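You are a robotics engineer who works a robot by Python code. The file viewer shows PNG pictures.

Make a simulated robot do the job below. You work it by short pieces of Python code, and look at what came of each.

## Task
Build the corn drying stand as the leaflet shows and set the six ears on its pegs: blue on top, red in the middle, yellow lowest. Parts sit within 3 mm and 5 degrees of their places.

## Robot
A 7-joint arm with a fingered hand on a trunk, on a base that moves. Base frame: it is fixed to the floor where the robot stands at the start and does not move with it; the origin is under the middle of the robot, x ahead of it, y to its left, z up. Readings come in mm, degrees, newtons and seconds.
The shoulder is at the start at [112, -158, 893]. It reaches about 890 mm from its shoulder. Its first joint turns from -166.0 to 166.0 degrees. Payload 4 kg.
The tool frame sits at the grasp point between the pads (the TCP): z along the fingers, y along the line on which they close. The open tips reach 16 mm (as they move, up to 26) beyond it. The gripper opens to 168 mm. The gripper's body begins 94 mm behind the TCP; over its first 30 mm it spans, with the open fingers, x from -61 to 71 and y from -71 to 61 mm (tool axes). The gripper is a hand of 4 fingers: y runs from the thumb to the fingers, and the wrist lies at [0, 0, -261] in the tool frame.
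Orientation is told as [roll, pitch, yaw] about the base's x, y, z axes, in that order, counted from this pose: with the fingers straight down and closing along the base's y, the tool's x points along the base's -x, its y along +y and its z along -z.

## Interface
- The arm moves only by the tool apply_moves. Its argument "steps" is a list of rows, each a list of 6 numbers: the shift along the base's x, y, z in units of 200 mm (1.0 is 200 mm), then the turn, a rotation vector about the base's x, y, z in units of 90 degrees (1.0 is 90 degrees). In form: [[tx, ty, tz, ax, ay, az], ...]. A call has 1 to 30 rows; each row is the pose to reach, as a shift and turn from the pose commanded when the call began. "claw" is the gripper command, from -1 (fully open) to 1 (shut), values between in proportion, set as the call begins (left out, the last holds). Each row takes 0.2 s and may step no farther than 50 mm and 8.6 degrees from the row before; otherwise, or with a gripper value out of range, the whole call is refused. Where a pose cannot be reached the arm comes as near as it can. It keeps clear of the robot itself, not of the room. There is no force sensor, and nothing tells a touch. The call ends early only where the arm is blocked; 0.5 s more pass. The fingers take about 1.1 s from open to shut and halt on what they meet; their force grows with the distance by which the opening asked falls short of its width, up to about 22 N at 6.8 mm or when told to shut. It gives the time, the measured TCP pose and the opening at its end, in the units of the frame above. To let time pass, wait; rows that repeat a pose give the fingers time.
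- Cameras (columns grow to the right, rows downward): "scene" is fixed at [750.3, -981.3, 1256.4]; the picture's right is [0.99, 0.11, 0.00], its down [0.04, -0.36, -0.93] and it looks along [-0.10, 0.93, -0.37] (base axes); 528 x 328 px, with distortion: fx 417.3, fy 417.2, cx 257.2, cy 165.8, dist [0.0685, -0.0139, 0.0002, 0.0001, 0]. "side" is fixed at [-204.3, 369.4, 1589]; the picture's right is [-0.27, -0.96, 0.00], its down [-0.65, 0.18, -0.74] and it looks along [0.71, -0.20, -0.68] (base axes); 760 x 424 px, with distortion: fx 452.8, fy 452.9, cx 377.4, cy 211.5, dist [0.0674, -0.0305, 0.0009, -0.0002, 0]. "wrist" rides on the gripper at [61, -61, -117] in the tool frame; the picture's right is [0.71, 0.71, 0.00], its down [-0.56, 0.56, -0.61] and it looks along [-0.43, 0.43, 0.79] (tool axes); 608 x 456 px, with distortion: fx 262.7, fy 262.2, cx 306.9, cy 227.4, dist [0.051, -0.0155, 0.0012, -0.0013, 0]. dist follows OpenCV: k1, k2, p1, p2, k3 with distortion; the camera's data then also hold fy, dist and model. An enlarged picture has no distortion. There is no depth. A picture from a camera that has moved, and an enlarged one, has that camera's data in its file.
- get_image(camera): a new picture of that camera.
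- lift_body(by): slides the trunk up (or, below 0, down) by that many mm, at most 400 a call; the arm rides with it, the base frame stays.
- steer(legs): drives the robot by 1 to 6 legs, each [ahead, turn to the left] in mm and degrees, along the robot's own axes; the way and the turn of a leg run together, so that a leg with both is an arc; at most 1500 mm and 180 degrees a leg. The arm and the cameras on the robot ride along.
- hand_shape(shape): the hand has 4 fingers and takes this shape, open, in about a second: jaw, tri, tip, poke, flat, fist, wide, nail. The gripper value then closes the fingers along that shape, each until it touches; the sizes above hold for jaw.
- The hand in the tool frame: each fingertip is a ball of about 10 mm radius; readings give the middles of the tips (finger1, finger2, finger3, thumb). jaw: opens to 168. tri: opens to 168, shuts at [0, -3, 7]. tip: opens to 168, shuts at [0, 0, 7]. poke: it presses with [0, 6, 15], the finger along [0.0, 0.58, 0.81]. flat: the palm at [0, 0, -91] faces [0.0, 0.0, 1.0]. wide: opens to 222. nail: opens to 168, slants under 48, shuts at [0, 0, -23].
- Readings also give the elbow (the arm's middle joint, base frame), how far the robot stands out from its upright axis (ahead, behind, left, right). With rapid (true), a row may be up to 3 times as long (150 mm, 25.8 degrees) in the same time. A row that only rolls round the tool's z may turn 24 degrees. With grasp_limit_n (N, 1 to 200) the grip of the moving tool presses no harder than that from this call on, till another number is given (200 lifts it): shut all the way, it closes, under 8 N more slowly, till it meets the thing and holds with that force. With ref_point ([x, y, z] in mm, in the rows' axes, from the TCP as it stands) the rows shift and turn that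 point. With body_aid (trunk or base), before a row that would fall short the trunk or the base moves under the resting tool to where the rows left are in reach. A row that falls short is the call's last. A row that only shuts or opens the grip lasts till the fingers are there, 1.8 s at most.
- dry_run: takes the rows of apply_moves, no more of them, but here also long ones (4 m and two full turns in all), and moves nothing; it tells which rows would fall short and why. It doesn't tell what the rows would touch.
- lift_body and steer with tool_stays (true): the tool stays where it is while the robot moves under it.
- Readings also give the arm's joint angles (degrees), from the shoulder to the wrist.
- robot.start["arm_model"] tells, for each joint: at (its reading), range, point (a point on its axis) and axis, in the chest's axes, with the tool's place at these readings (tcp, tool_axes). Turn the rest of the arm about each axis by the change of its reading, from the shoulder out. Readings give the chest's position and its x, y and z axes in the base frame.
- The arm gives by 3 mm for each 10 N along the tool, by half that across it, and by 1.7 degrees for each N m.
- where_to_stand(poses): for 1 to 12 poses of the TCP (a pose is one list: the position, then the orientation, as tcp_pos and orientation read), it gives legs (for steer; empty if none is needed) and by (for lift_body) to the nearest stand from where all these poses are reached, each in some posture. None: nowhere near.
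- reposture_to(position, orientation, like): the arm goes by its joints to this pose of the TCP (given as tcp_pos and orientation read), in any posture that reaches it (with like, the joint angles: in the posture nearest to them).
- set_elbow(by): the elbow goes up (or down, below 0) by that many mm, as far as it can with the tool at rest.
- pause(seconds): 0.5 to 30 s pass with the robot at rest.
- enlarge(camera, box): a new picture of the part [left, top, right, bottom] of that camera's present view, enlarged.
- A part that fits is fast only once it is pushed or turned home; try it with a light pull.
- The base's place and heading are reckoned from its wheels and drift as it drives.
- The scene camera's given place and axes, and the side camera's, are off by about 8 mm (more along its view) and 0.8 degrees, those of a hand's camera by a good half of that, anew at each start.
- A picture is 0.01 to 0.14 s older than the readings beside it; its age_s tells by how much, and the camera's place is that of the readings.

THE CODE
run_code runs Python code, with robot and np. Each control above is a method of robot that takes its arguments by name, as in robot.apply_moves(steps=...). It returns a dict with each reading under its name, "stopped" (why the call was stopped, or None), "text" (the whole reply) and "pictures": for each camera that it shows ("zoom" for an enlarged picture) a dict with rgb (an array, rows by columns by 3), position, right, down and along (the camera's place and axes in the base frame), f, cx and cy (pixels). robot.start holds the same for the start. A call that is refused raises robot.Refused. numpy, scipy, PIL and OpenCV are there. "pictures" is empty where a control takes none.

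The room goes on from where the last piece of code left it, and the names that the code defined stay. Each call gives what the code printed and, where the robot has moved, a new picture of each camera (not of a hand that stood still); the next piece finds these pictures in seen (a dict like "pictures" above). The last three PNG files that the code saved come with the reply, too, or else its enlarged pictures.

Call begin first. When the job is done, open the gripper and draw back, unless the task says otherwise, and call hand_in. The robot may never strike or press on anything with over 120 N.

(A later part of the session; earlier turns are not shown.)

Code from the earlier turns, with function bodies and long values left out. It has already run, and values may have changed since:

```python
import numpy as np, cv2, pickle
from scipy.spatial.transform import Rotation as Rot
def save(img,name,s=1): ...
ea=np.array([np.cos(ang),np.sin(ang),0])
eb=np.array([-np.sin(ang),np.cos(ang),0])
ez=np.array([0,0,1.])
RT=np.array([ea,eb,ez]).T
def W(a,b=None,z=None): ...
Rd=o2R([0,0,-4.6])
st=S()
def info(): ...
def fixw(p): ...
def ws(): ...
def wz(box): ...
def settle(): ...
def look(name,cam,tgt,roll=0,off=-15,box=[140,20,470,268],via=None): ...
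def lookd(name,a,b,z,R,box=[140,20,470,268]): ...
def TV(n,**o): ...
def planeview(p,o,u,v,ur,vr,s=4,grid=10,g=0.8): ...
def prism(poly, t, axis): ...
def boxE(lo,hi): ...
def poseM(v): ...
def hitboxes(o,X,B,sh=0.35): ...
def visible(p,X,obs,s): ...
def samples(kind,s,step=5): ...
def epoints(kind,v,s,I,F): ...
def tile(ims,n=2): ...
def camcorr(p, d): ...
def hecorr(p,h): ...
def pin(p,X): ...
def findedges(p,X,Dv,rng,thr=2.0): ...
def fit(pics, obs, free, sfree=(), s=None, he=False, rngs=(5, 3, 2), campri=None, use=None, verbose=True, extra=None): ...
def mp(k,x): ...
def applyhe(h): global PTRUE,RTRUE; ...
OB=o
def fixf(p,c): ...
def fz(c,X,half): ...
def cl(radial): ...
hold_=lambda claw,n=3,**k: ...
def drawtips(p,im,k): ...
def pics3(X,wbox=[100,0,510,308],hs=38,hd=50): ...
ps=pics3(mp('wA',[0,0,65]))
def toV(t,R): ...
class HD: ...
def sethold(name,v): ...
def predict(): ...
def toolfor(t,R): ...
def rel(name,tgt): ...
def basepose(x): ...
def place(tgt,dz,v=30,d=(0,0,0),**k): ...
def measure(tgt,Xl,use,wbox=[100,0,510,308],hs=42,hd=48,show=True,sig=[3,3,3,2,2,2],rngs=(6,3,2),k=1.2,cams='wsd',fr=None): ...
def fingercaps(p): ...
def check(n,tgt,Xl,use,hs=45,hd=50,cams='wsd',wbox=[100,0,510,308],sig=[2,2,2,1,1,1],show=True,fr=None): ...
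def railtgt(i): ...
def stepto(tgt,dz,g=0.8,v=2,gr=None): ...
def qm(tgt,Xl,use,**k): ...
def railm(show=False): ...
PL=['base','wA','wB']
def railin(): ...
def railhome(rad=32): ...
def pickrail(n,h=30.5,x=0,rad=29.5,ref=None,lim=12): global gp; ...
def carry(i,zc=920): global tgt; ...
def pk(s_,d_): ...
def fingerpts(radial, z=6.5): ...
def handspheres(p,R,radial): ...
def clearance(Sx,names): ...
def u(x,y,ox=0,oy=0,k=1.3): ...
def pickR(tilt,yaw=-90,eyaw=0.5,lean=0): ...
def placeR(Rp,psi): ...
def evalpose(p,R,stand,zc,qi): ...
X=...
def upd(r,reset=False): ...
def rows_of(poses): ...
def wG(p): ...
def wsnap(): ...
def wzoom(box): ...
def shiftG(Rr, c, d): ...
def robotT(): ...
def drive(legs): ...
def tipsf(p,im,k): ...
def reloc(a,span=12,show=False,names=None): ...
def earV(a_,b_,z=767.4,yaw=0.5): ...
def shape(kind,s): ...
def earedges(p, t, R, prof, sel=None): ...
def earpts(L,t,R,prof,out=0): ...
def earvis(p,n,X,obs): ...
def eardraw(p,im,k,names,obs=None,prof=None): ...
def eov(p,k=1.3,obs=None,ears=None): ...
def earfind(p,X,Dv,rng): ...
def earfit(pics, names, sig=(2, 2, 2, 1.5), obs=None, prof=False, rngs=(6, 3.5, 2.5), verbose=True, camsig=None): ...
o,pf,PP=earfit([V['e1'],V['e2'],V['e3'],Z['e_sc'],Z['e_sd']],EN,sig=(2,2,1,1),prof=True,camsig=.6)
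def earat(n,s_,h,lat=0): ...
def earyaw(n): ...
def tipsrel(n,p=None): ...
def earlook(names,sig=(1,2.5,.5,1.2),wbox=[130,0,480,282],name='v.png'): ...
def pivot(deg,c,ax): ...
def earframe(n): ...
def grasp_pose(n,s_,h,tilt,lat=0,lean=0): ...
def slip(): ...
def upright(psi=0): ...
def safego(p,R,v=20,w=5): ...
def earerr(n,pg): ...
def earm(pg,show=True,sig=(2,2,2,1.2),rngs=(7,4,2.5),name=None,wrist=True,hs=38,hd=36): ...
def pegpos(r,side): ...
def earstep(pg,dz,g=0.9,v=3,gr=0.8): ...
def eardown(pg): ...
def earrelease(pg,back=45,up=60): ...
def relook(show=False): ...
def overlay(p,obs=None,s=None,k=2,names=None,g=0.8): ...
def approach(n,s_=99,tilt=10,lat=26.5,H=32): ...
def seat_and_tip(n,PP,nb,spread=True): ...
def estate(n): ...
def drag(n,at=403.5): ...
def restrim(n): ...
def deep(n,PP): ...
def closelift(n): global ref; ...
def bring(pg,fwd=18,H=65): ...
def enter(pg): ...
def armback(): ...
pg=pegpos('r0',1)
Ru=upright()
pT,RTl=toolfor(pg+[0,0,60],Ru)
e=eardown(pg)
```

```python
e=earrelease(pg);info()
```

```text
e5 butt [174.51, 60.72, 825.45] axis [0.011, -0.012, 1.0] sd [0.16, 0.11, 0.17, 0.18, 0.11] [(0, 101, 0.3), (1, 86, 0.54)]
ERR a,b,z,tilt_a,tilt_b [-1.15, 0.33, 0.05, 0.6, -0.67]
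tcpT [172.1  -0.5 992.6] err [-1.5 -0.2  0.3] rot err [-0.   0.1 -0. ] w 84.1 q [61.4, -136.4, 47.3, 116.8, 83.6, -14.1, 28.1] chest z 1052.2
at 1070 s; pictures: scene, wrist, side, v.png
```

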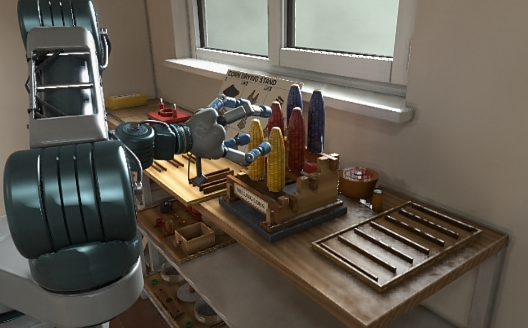

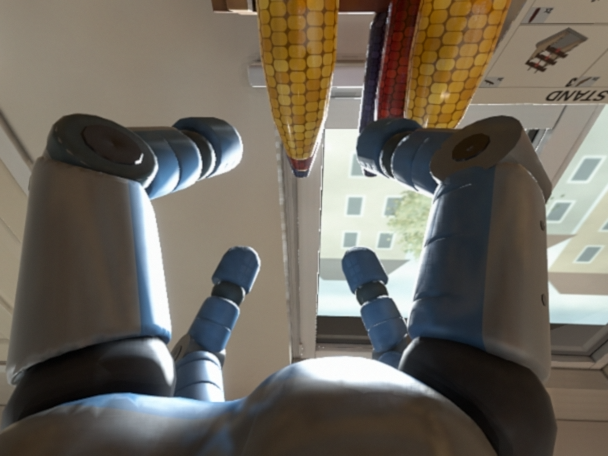

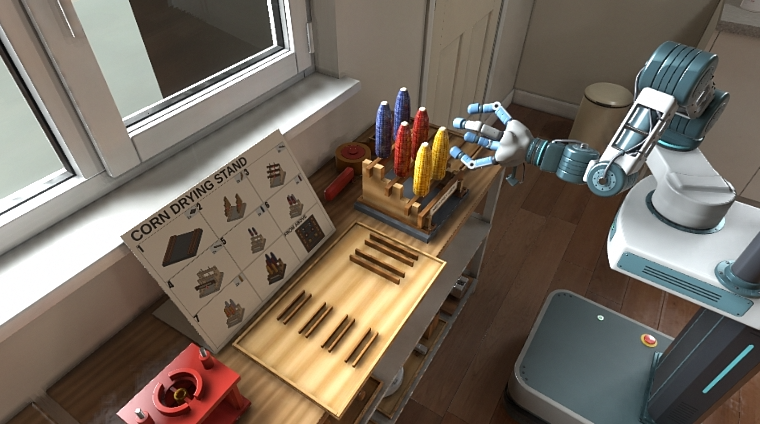

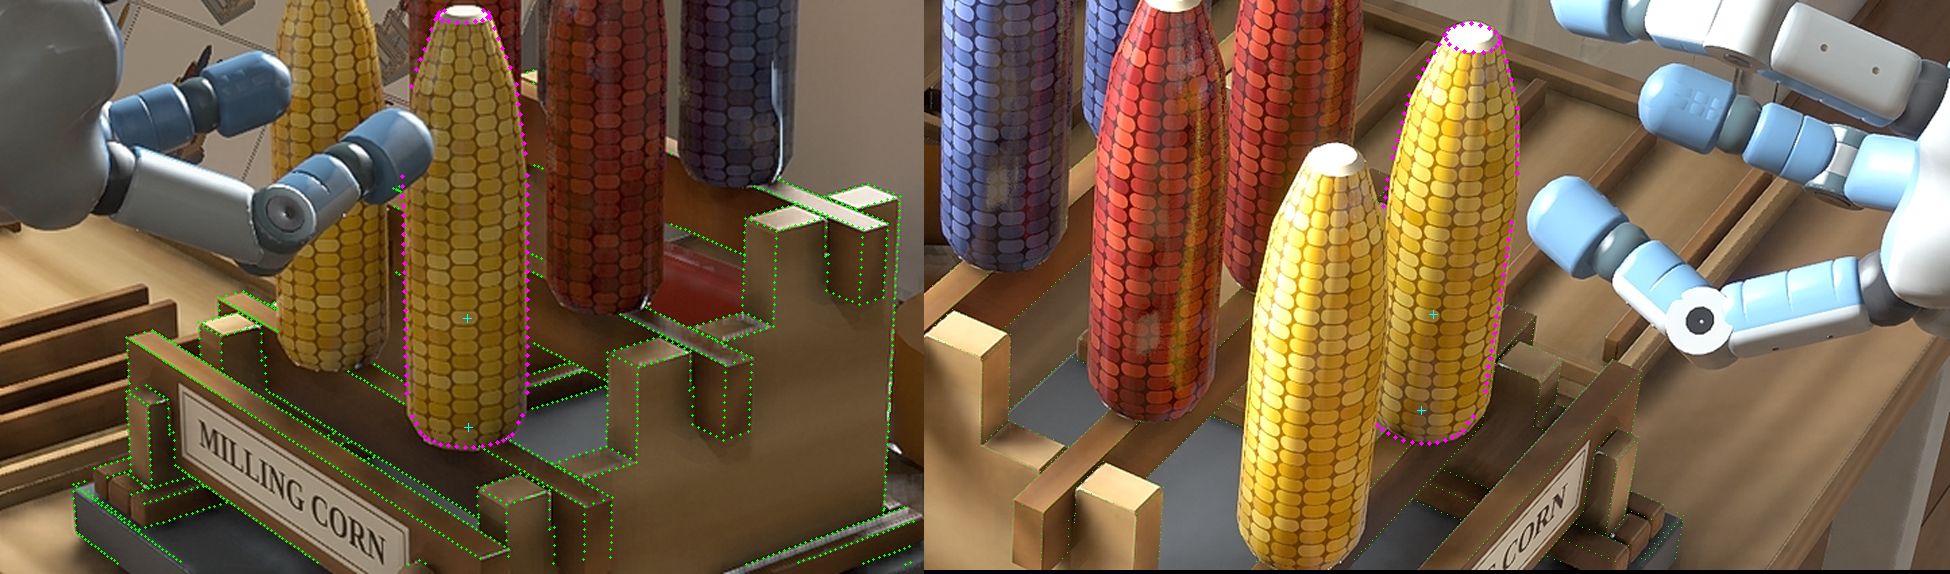

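```python
armback()
safego(W(450,-40,1000),Rd,v=25);robot.pause(seconds=3)
old={k:np.array(OB[k][1]) for k in OB}
pegs={'e3':('r2',-1),'e6':('r2',1),'e4':('r3',-1),'e1':('r3',1),'e2':('r0',-1),'e5':('r0',1)}
X=W(134,110,890)
ps=[fz('scene',X,80),fz('side',X,85)]
for p in ps: p['hand']=(st.p.copy(),st.R.copy(),st.r['fingertips'])
parts=['wA','wB','r0','r3','r2','sg'];print(PL)
P,o,_,_,C=fit(ps,OB,{k:[1.5,1.5,1.5,.7,.7,.7] for k in parts},use=[k for k in PL if OB[k][0]!='ear'],rngs=(3,2))
for k in parts:
    t,R=poseM(o[k][1]);t0,R0_=poseM(old[k]);print(k,'change mm',((t-t0)@RT).round(2),'deg',np.degrees(Rot.from_matrix(R@R0_.T).as_rotvec()@RT).round(2))
for k,(r_,s_) in pegs.items():
    earm(pegpos(r_,s_),name=k,rngs=(4,3,2.5),hs=42,show=False)
print('rails vs notches',[np.round(rel(k,railtgt(i)),2).tolist() for k,i in(('r0',1),('r3',2),('r2',3))])
save(cv2.resize(ps[0]['rgb'],None,fx=2,fy=2,interpolation=cv2.INTER_CUBIC),'f1.png')
save(cv2.resize(ps[1]['rgb'],None,fx=1.6,fy=1.6,interpolation=cv2.INTER_CUBIC),'f2.png')
lf=robot.enlarge(camera='side',box=[115,125,345,355])['pictures']['zoom']['rgb']
save(cv2.resize(lf,None,fx=2,fy=2,interpolation=cv2.INTER_CUBIC),'f3.png')
```

```text
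Traceback (most recent call last):
  File "code135", line 1, in <module>
    armback()
    ~~~~~~~^^
  File "code106", line 3, in armback
    safego(W(370,T[1],T[2]+3),st.cR,v=30)
    ~~~~~~^^^^^^^^^^^^^^^^^^^^^^^^^^^^^^^
  File "code75", line 6, in safego
    if not d.startswith('every row'): raise RuntimeError(d)
                                      ^^^^^^^^^^^^^^^^^^^^^
RuntimeError: would fall short: row 3, 4, 5 (row 3: joint 2, 5 at its end (1 is at the shoulder); short by 19.0 mm and 1.0 degrees; another posture of the arm reaches the last pose; with body_aid the robot looks for a place from which the rows are in reach)
fingertips at the last pose, as now bent (base frame): [[761.0, -218.0, 959.0], [763.0, -217.0, 1031.0], [810.0, -273.0, 1032.0], [808.0, -274.0, 959.0]]
at 1070 s; pictures: scene, wrist, side
```

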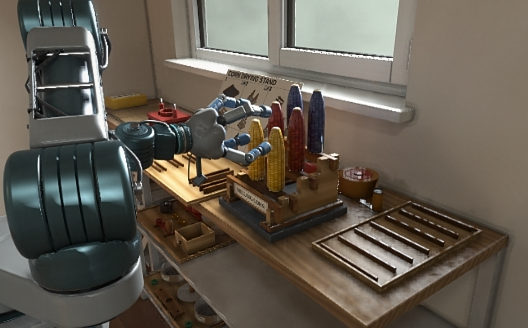

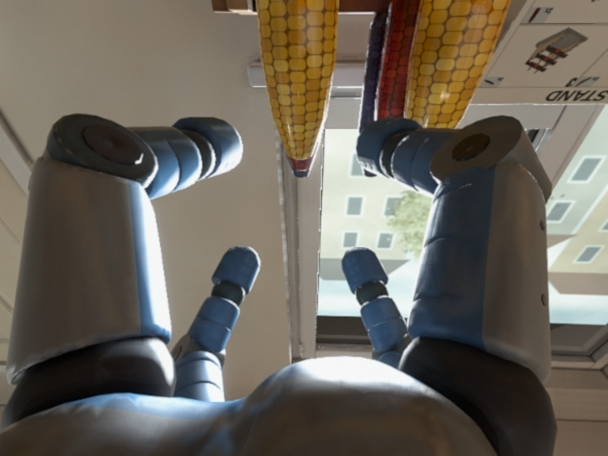

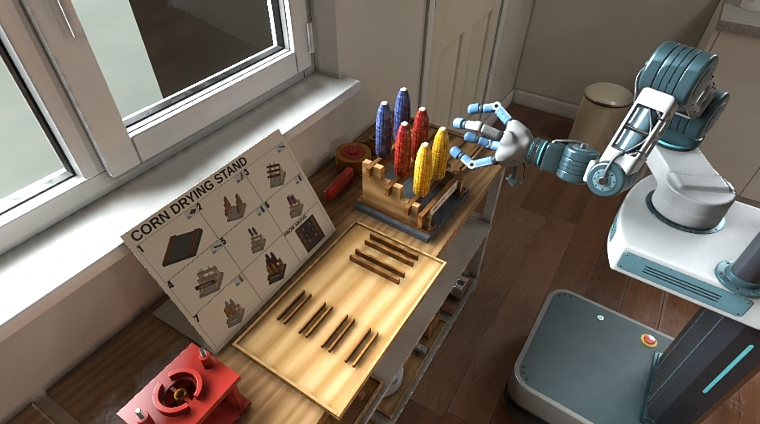

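```python
drive([[-150,0]]);hold_(-1,n=6);upd(robot.pause(seconds=3));info()
old={k:np.array(OB[k][1]) for k in OB}
pegs={'e3':('r2',-1),'e6':('r2',1),'e4':('r3',-1),'e1':('r3',1),'e2':('r0',-1),'e5':('r0',1)}
X=W(134,110,890)
ps=[fz('scene',X,80),fz('side',X,85)]
for p in ps: p['hand']=(st.p.copy(),st.R.copy(),st.r['fingertips'])
parts=['wA','wB','r0','r3','r2','sg'];print(PL)
P,o,_,_,C=fit(ps,OB,{k:[1.5,1.5,1.5,.7,.7,.7] for k in parts},use=[k for k in PL if OB[k][0]!='ear'],rngs=(3,2))
for k in parts:
    t,R=poseM(o[k][1]);t0,R0_=poseM(old[k]);print(k,'change mm',((t-t0)@RT).round(2),'deg',np.degrees(Rot.from_matrix(R@R0_.T).as_rotvec()@RT).round(2))
for k,(r_,s_) in pegs.items():
    earm(pegpos(r_,s_),name=k,rngs=(4,3,2.5),hs=42,show=False)
print('rails vs notches',[np.round(rel(k,railtgt(i)),2).tolist() for k,i in(('r0',1),('r3',2),('r2',3))])
save(cv2.resize(ps[0]['rgb'],None,fx=2,fy=2,interpolation=cv2.INTER_CUBIC),'f1.png')
save(cv2.resize(ps[1]['rgb'],None,fx=1.6,fy=1.6,interpolation=cv2.INTER_CUBIC),'f2.png')
lf=robot.enlarge(camera='side',box=[115,125,345,355])['pictures']['zoom']['rgb']
save(cv2.resize(lf,None,fx=2,fy=2,interpolation=cv2.INTER_CUBIC),'f3.png')
```

```text
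robot [ 307.3 -704.3   89.9] [573.0, 258.0, 267.0, 267.0]
tcpT [ 173.7 -150.5  992.1] err [ 0.9  0.6 -0.3] rot err [-0.1 -0.  -0.1] w 167.0 q [61.2, -136.2, 47.0, 117.1, 83.4, -14.0, 28.0] chest z 1052.5
['base', 'wA', 'wB', 'r0', 'r3', 'r2', 'sg', 'e3', 'e6', 'e4', 'e1', 'e2', 'e5']
wA [224.37, 104.06, 760.51, 0.16, 0.08, -0.96] sd [0.66, 0.37, 0.33, 0.24, 0.45, 0.28] n 207 med 0.27
wB [43.68, 106.76, 760.8, 0.1, 0.09, -0.77] sd [0.65, 0.38, 0.44, 0.27, 0.44, 0.25] n 215 med 0.25
r0 [133.36, 59.98, 797.88, -0.49, 0.1, -0.74] sd [0.58, 0.39, 0.44, 0.61, 0.26, 0.17] n 95 med 0.16
r3 [134.26, 120.47, 832.84, -0.45, 0.13, -0.83] sd [0.9, 0.48, 0.52, 0.63, 0.35, 0.32] n 67 med 0.21
r2 [135.32, 179.86, 867.9, -0.64, 0.2, -0.83] sd [1.0, 0.5, 0.46, 0.65, 0.36, 0.4] n 62 med 0.14
sg [132.93, 18.23, 777.48, -0.44, -0.0, -1.01] sd [0.61, 0.4, 0.42, 0.49, 0.24, 0.17] n 138 med 0.24
 cam scene [0.01, 0.02, -0.01, -0.0, -0.0, -0.0]
 cam side [0.03, -0.09, 0.01, -0.01, -0.0, -0.01]
wA change mm [ 0.1 -0.1  0.1] deg [ 0.2  0.1 -0. ]
wB change mm [-0.3 -0.1  0.3] deg [0.1 0.1 0.2]
r0 change mm [ 0.2 -0.6  0.3] deg [-0.   0.1  0.1]
r3 change mm [ 0.4 -0.1  0.1] deg [-0.   0.1  0.1]
r2 change mm [ 0.  -0.3  0.2] deg [0.  0.2 0. ]
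sg change mm [0.1 0.1 0. ] deg [-0.  -0.   0.1]
e3 butt [94.11, 181.98, 894.82] axis [0.002, -0.001, 1.0] sd [0.16, 0.11, 0.17, 0.16, 0.13] [(0, 79, 0.46), (1, 104, 0.47)]
ERR a,b,z,tilt_a,tilt_b [0.3, 0.66, -0.7, 0.12, -0.05]
e6 butt [177.63, 179.16, 894.92] axis [0.008, 0.004, 1.0] sd [0.18, 0.12, 0.17, 0.19, 0.14] [(0, 99, 0.69), (1, 76, 0.25)]
ERR a,b,z,tilt_a,tilt_b [-0.17, -0.91, -0.59, 0.44, 0.22]
e4 butt [93.26, 122.36, 859.96] axis [-0.001, 0.001, 1.0] sd [0.23, 0.14, 0.18, 0.19, 0.13] [(0, 61, 0.54), (1, 108, 0.29)]
ERR a,b,z,tilt_a,tilt_b [0.83, 0.77, -0.58, -0.05, 0.08]
e1 butt [176.1, 120.52, 860.31] axis [0.0, 0.001, 1.0] sd [0.2, 0.16, 0.18, 0.19, 0.16] [(0, 106, 0.86), (1, 65, 0.28)]
ERR a,b,z,tilt_a,tilt_b [-0.32, 0.26, -0.21, 0.01, 0.07]
e2 butt [92.13, 62.07, 825.01] axis [-0.003, -0.002, 1.0] sd [0.14, 0.09, 0.15, 0.16, 0.11] [(0, 108, 0.31), (1, 112, 0.52)]
ERR a,b,z,tilt_a,tilt_b [0.46, 0.46, -0.45, -0.18, -0.12]
e5 butt [174.47, 60.74, 825.39] axis [0.012, -0.012, 1.0] sd [0.17, 0.11, 0.17, 0.18, 0.11] [(0, 109, 0.41), (1, 88, 0.61)]
ERR a,b,z,tilt_a,tilt_b [-1.19, 0.35, -0.02, 0.67, -0.66]
rails vs notches [[-0.24, 0.22, 0.61, -0.46, 0.04, 0.01], [-0.49, 0.14, 0.65, -0.45, 0.02, -0.06], [-0.12, -0.27, 0.53, -0.65, 0.01, -0.01]]
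at 1077 s; pictures: scene, wrist, side, f1.png, f2.png, f3.png
```

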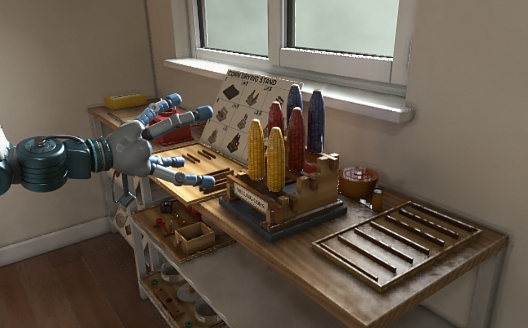

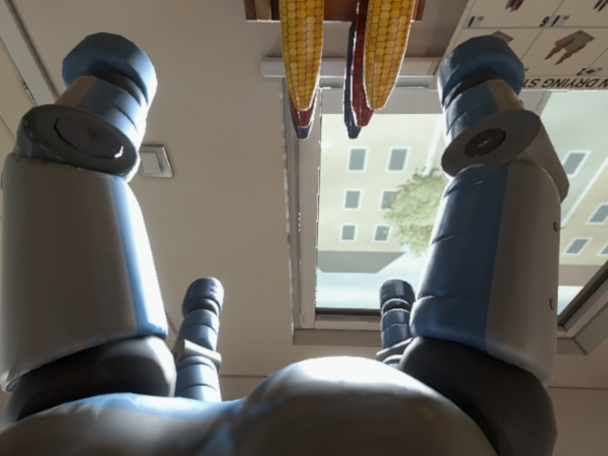

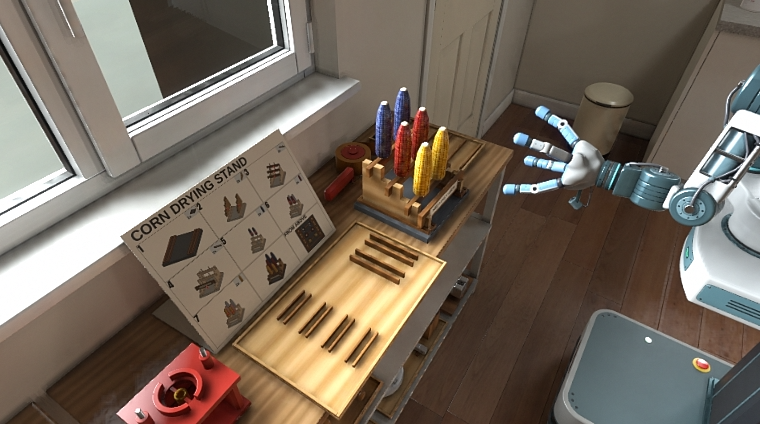

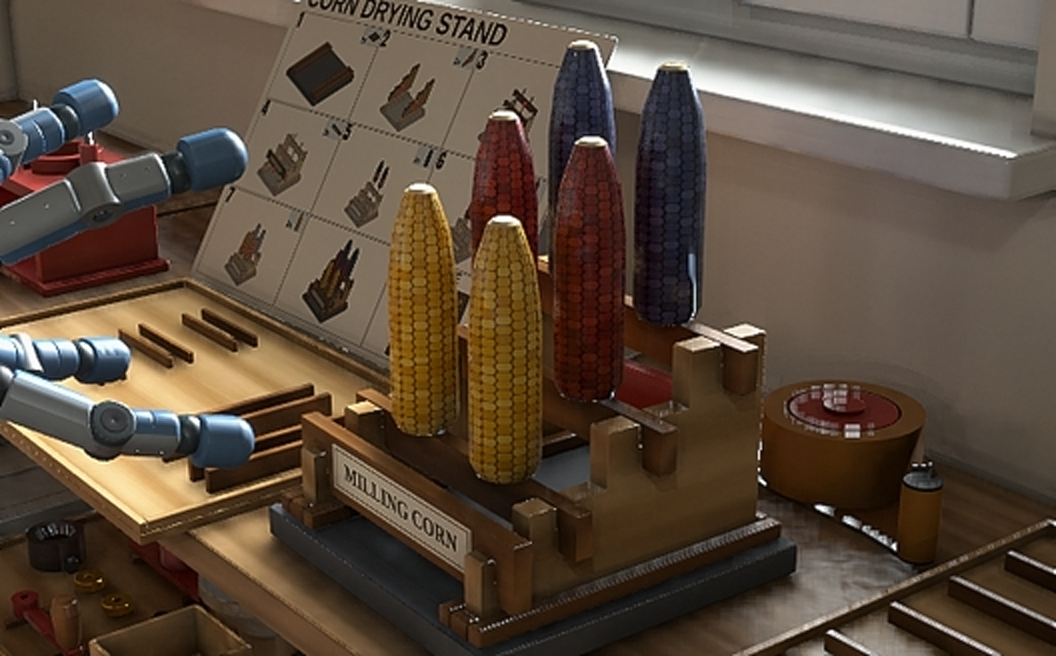

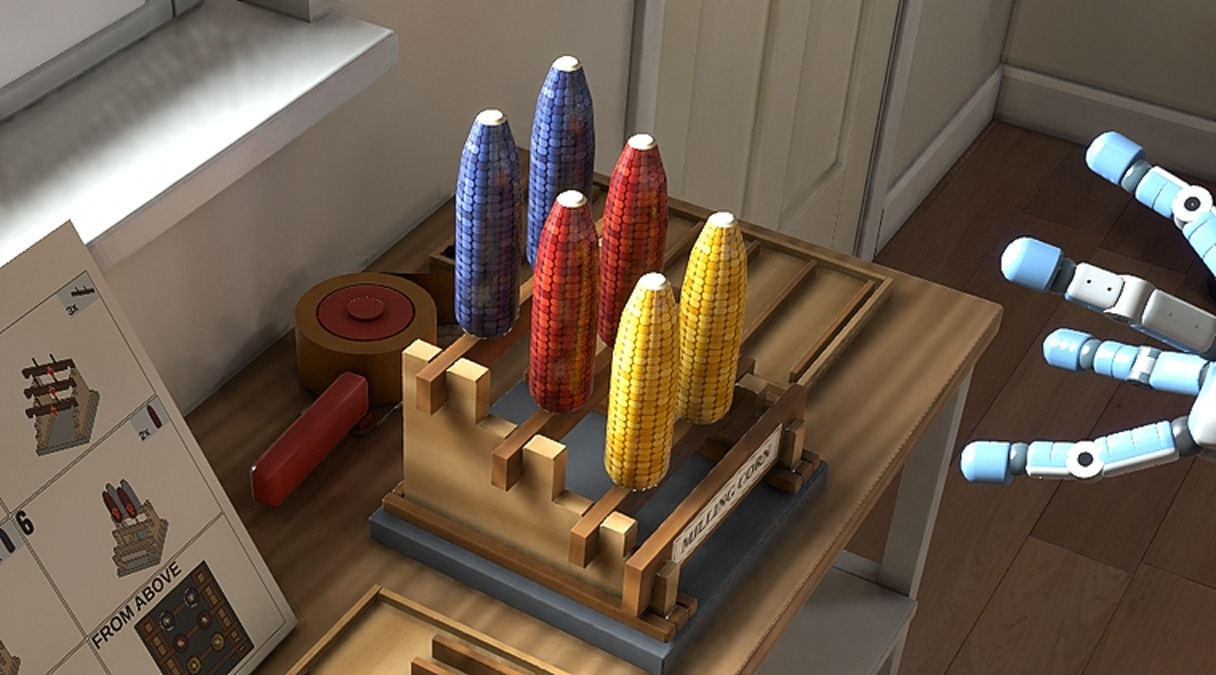

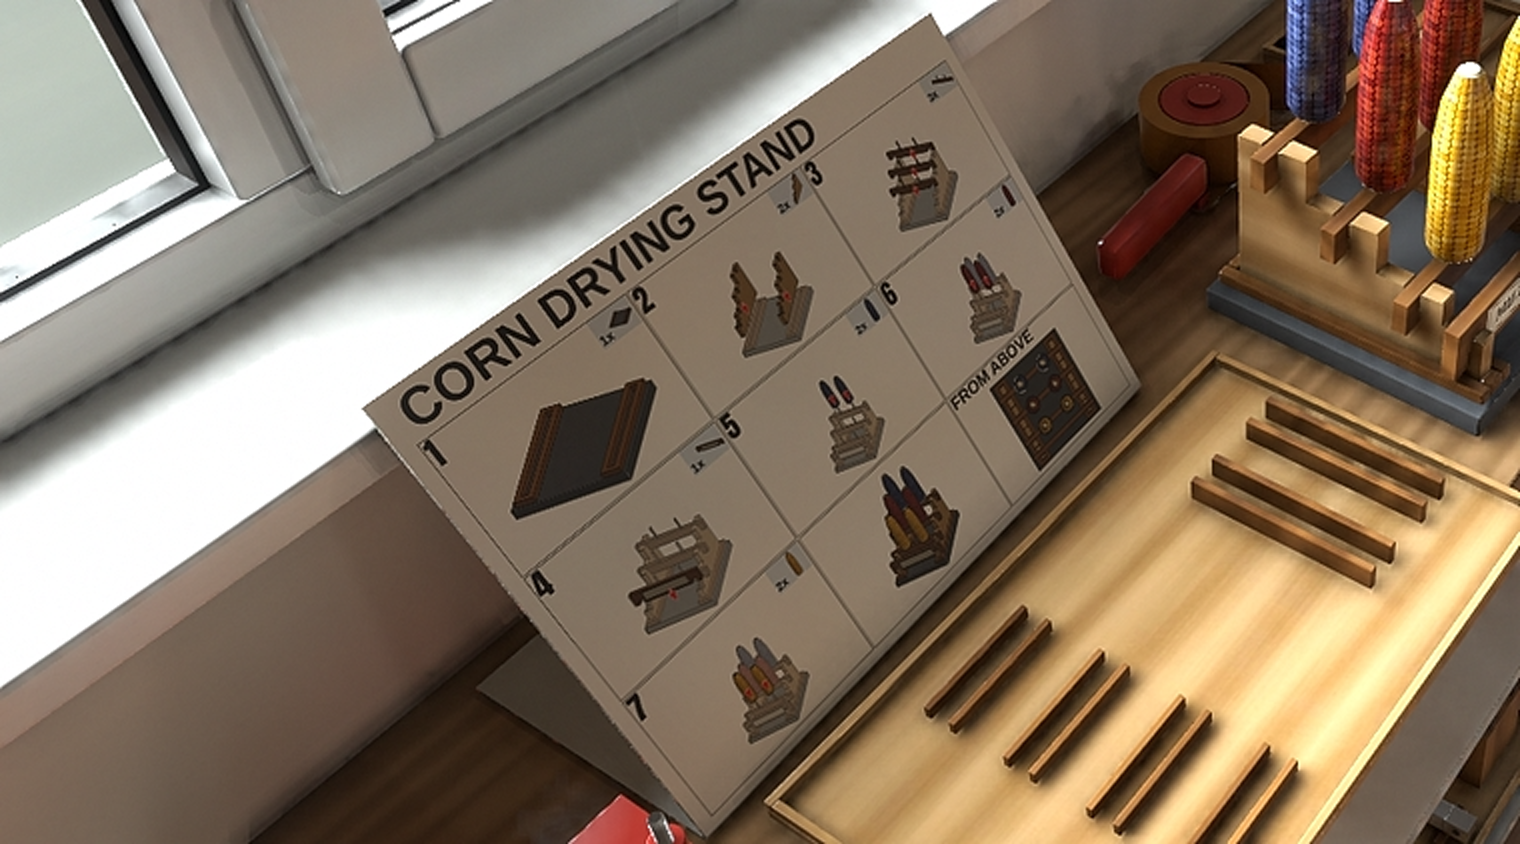

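Request:
hand_in()

```text
Handed in.
```

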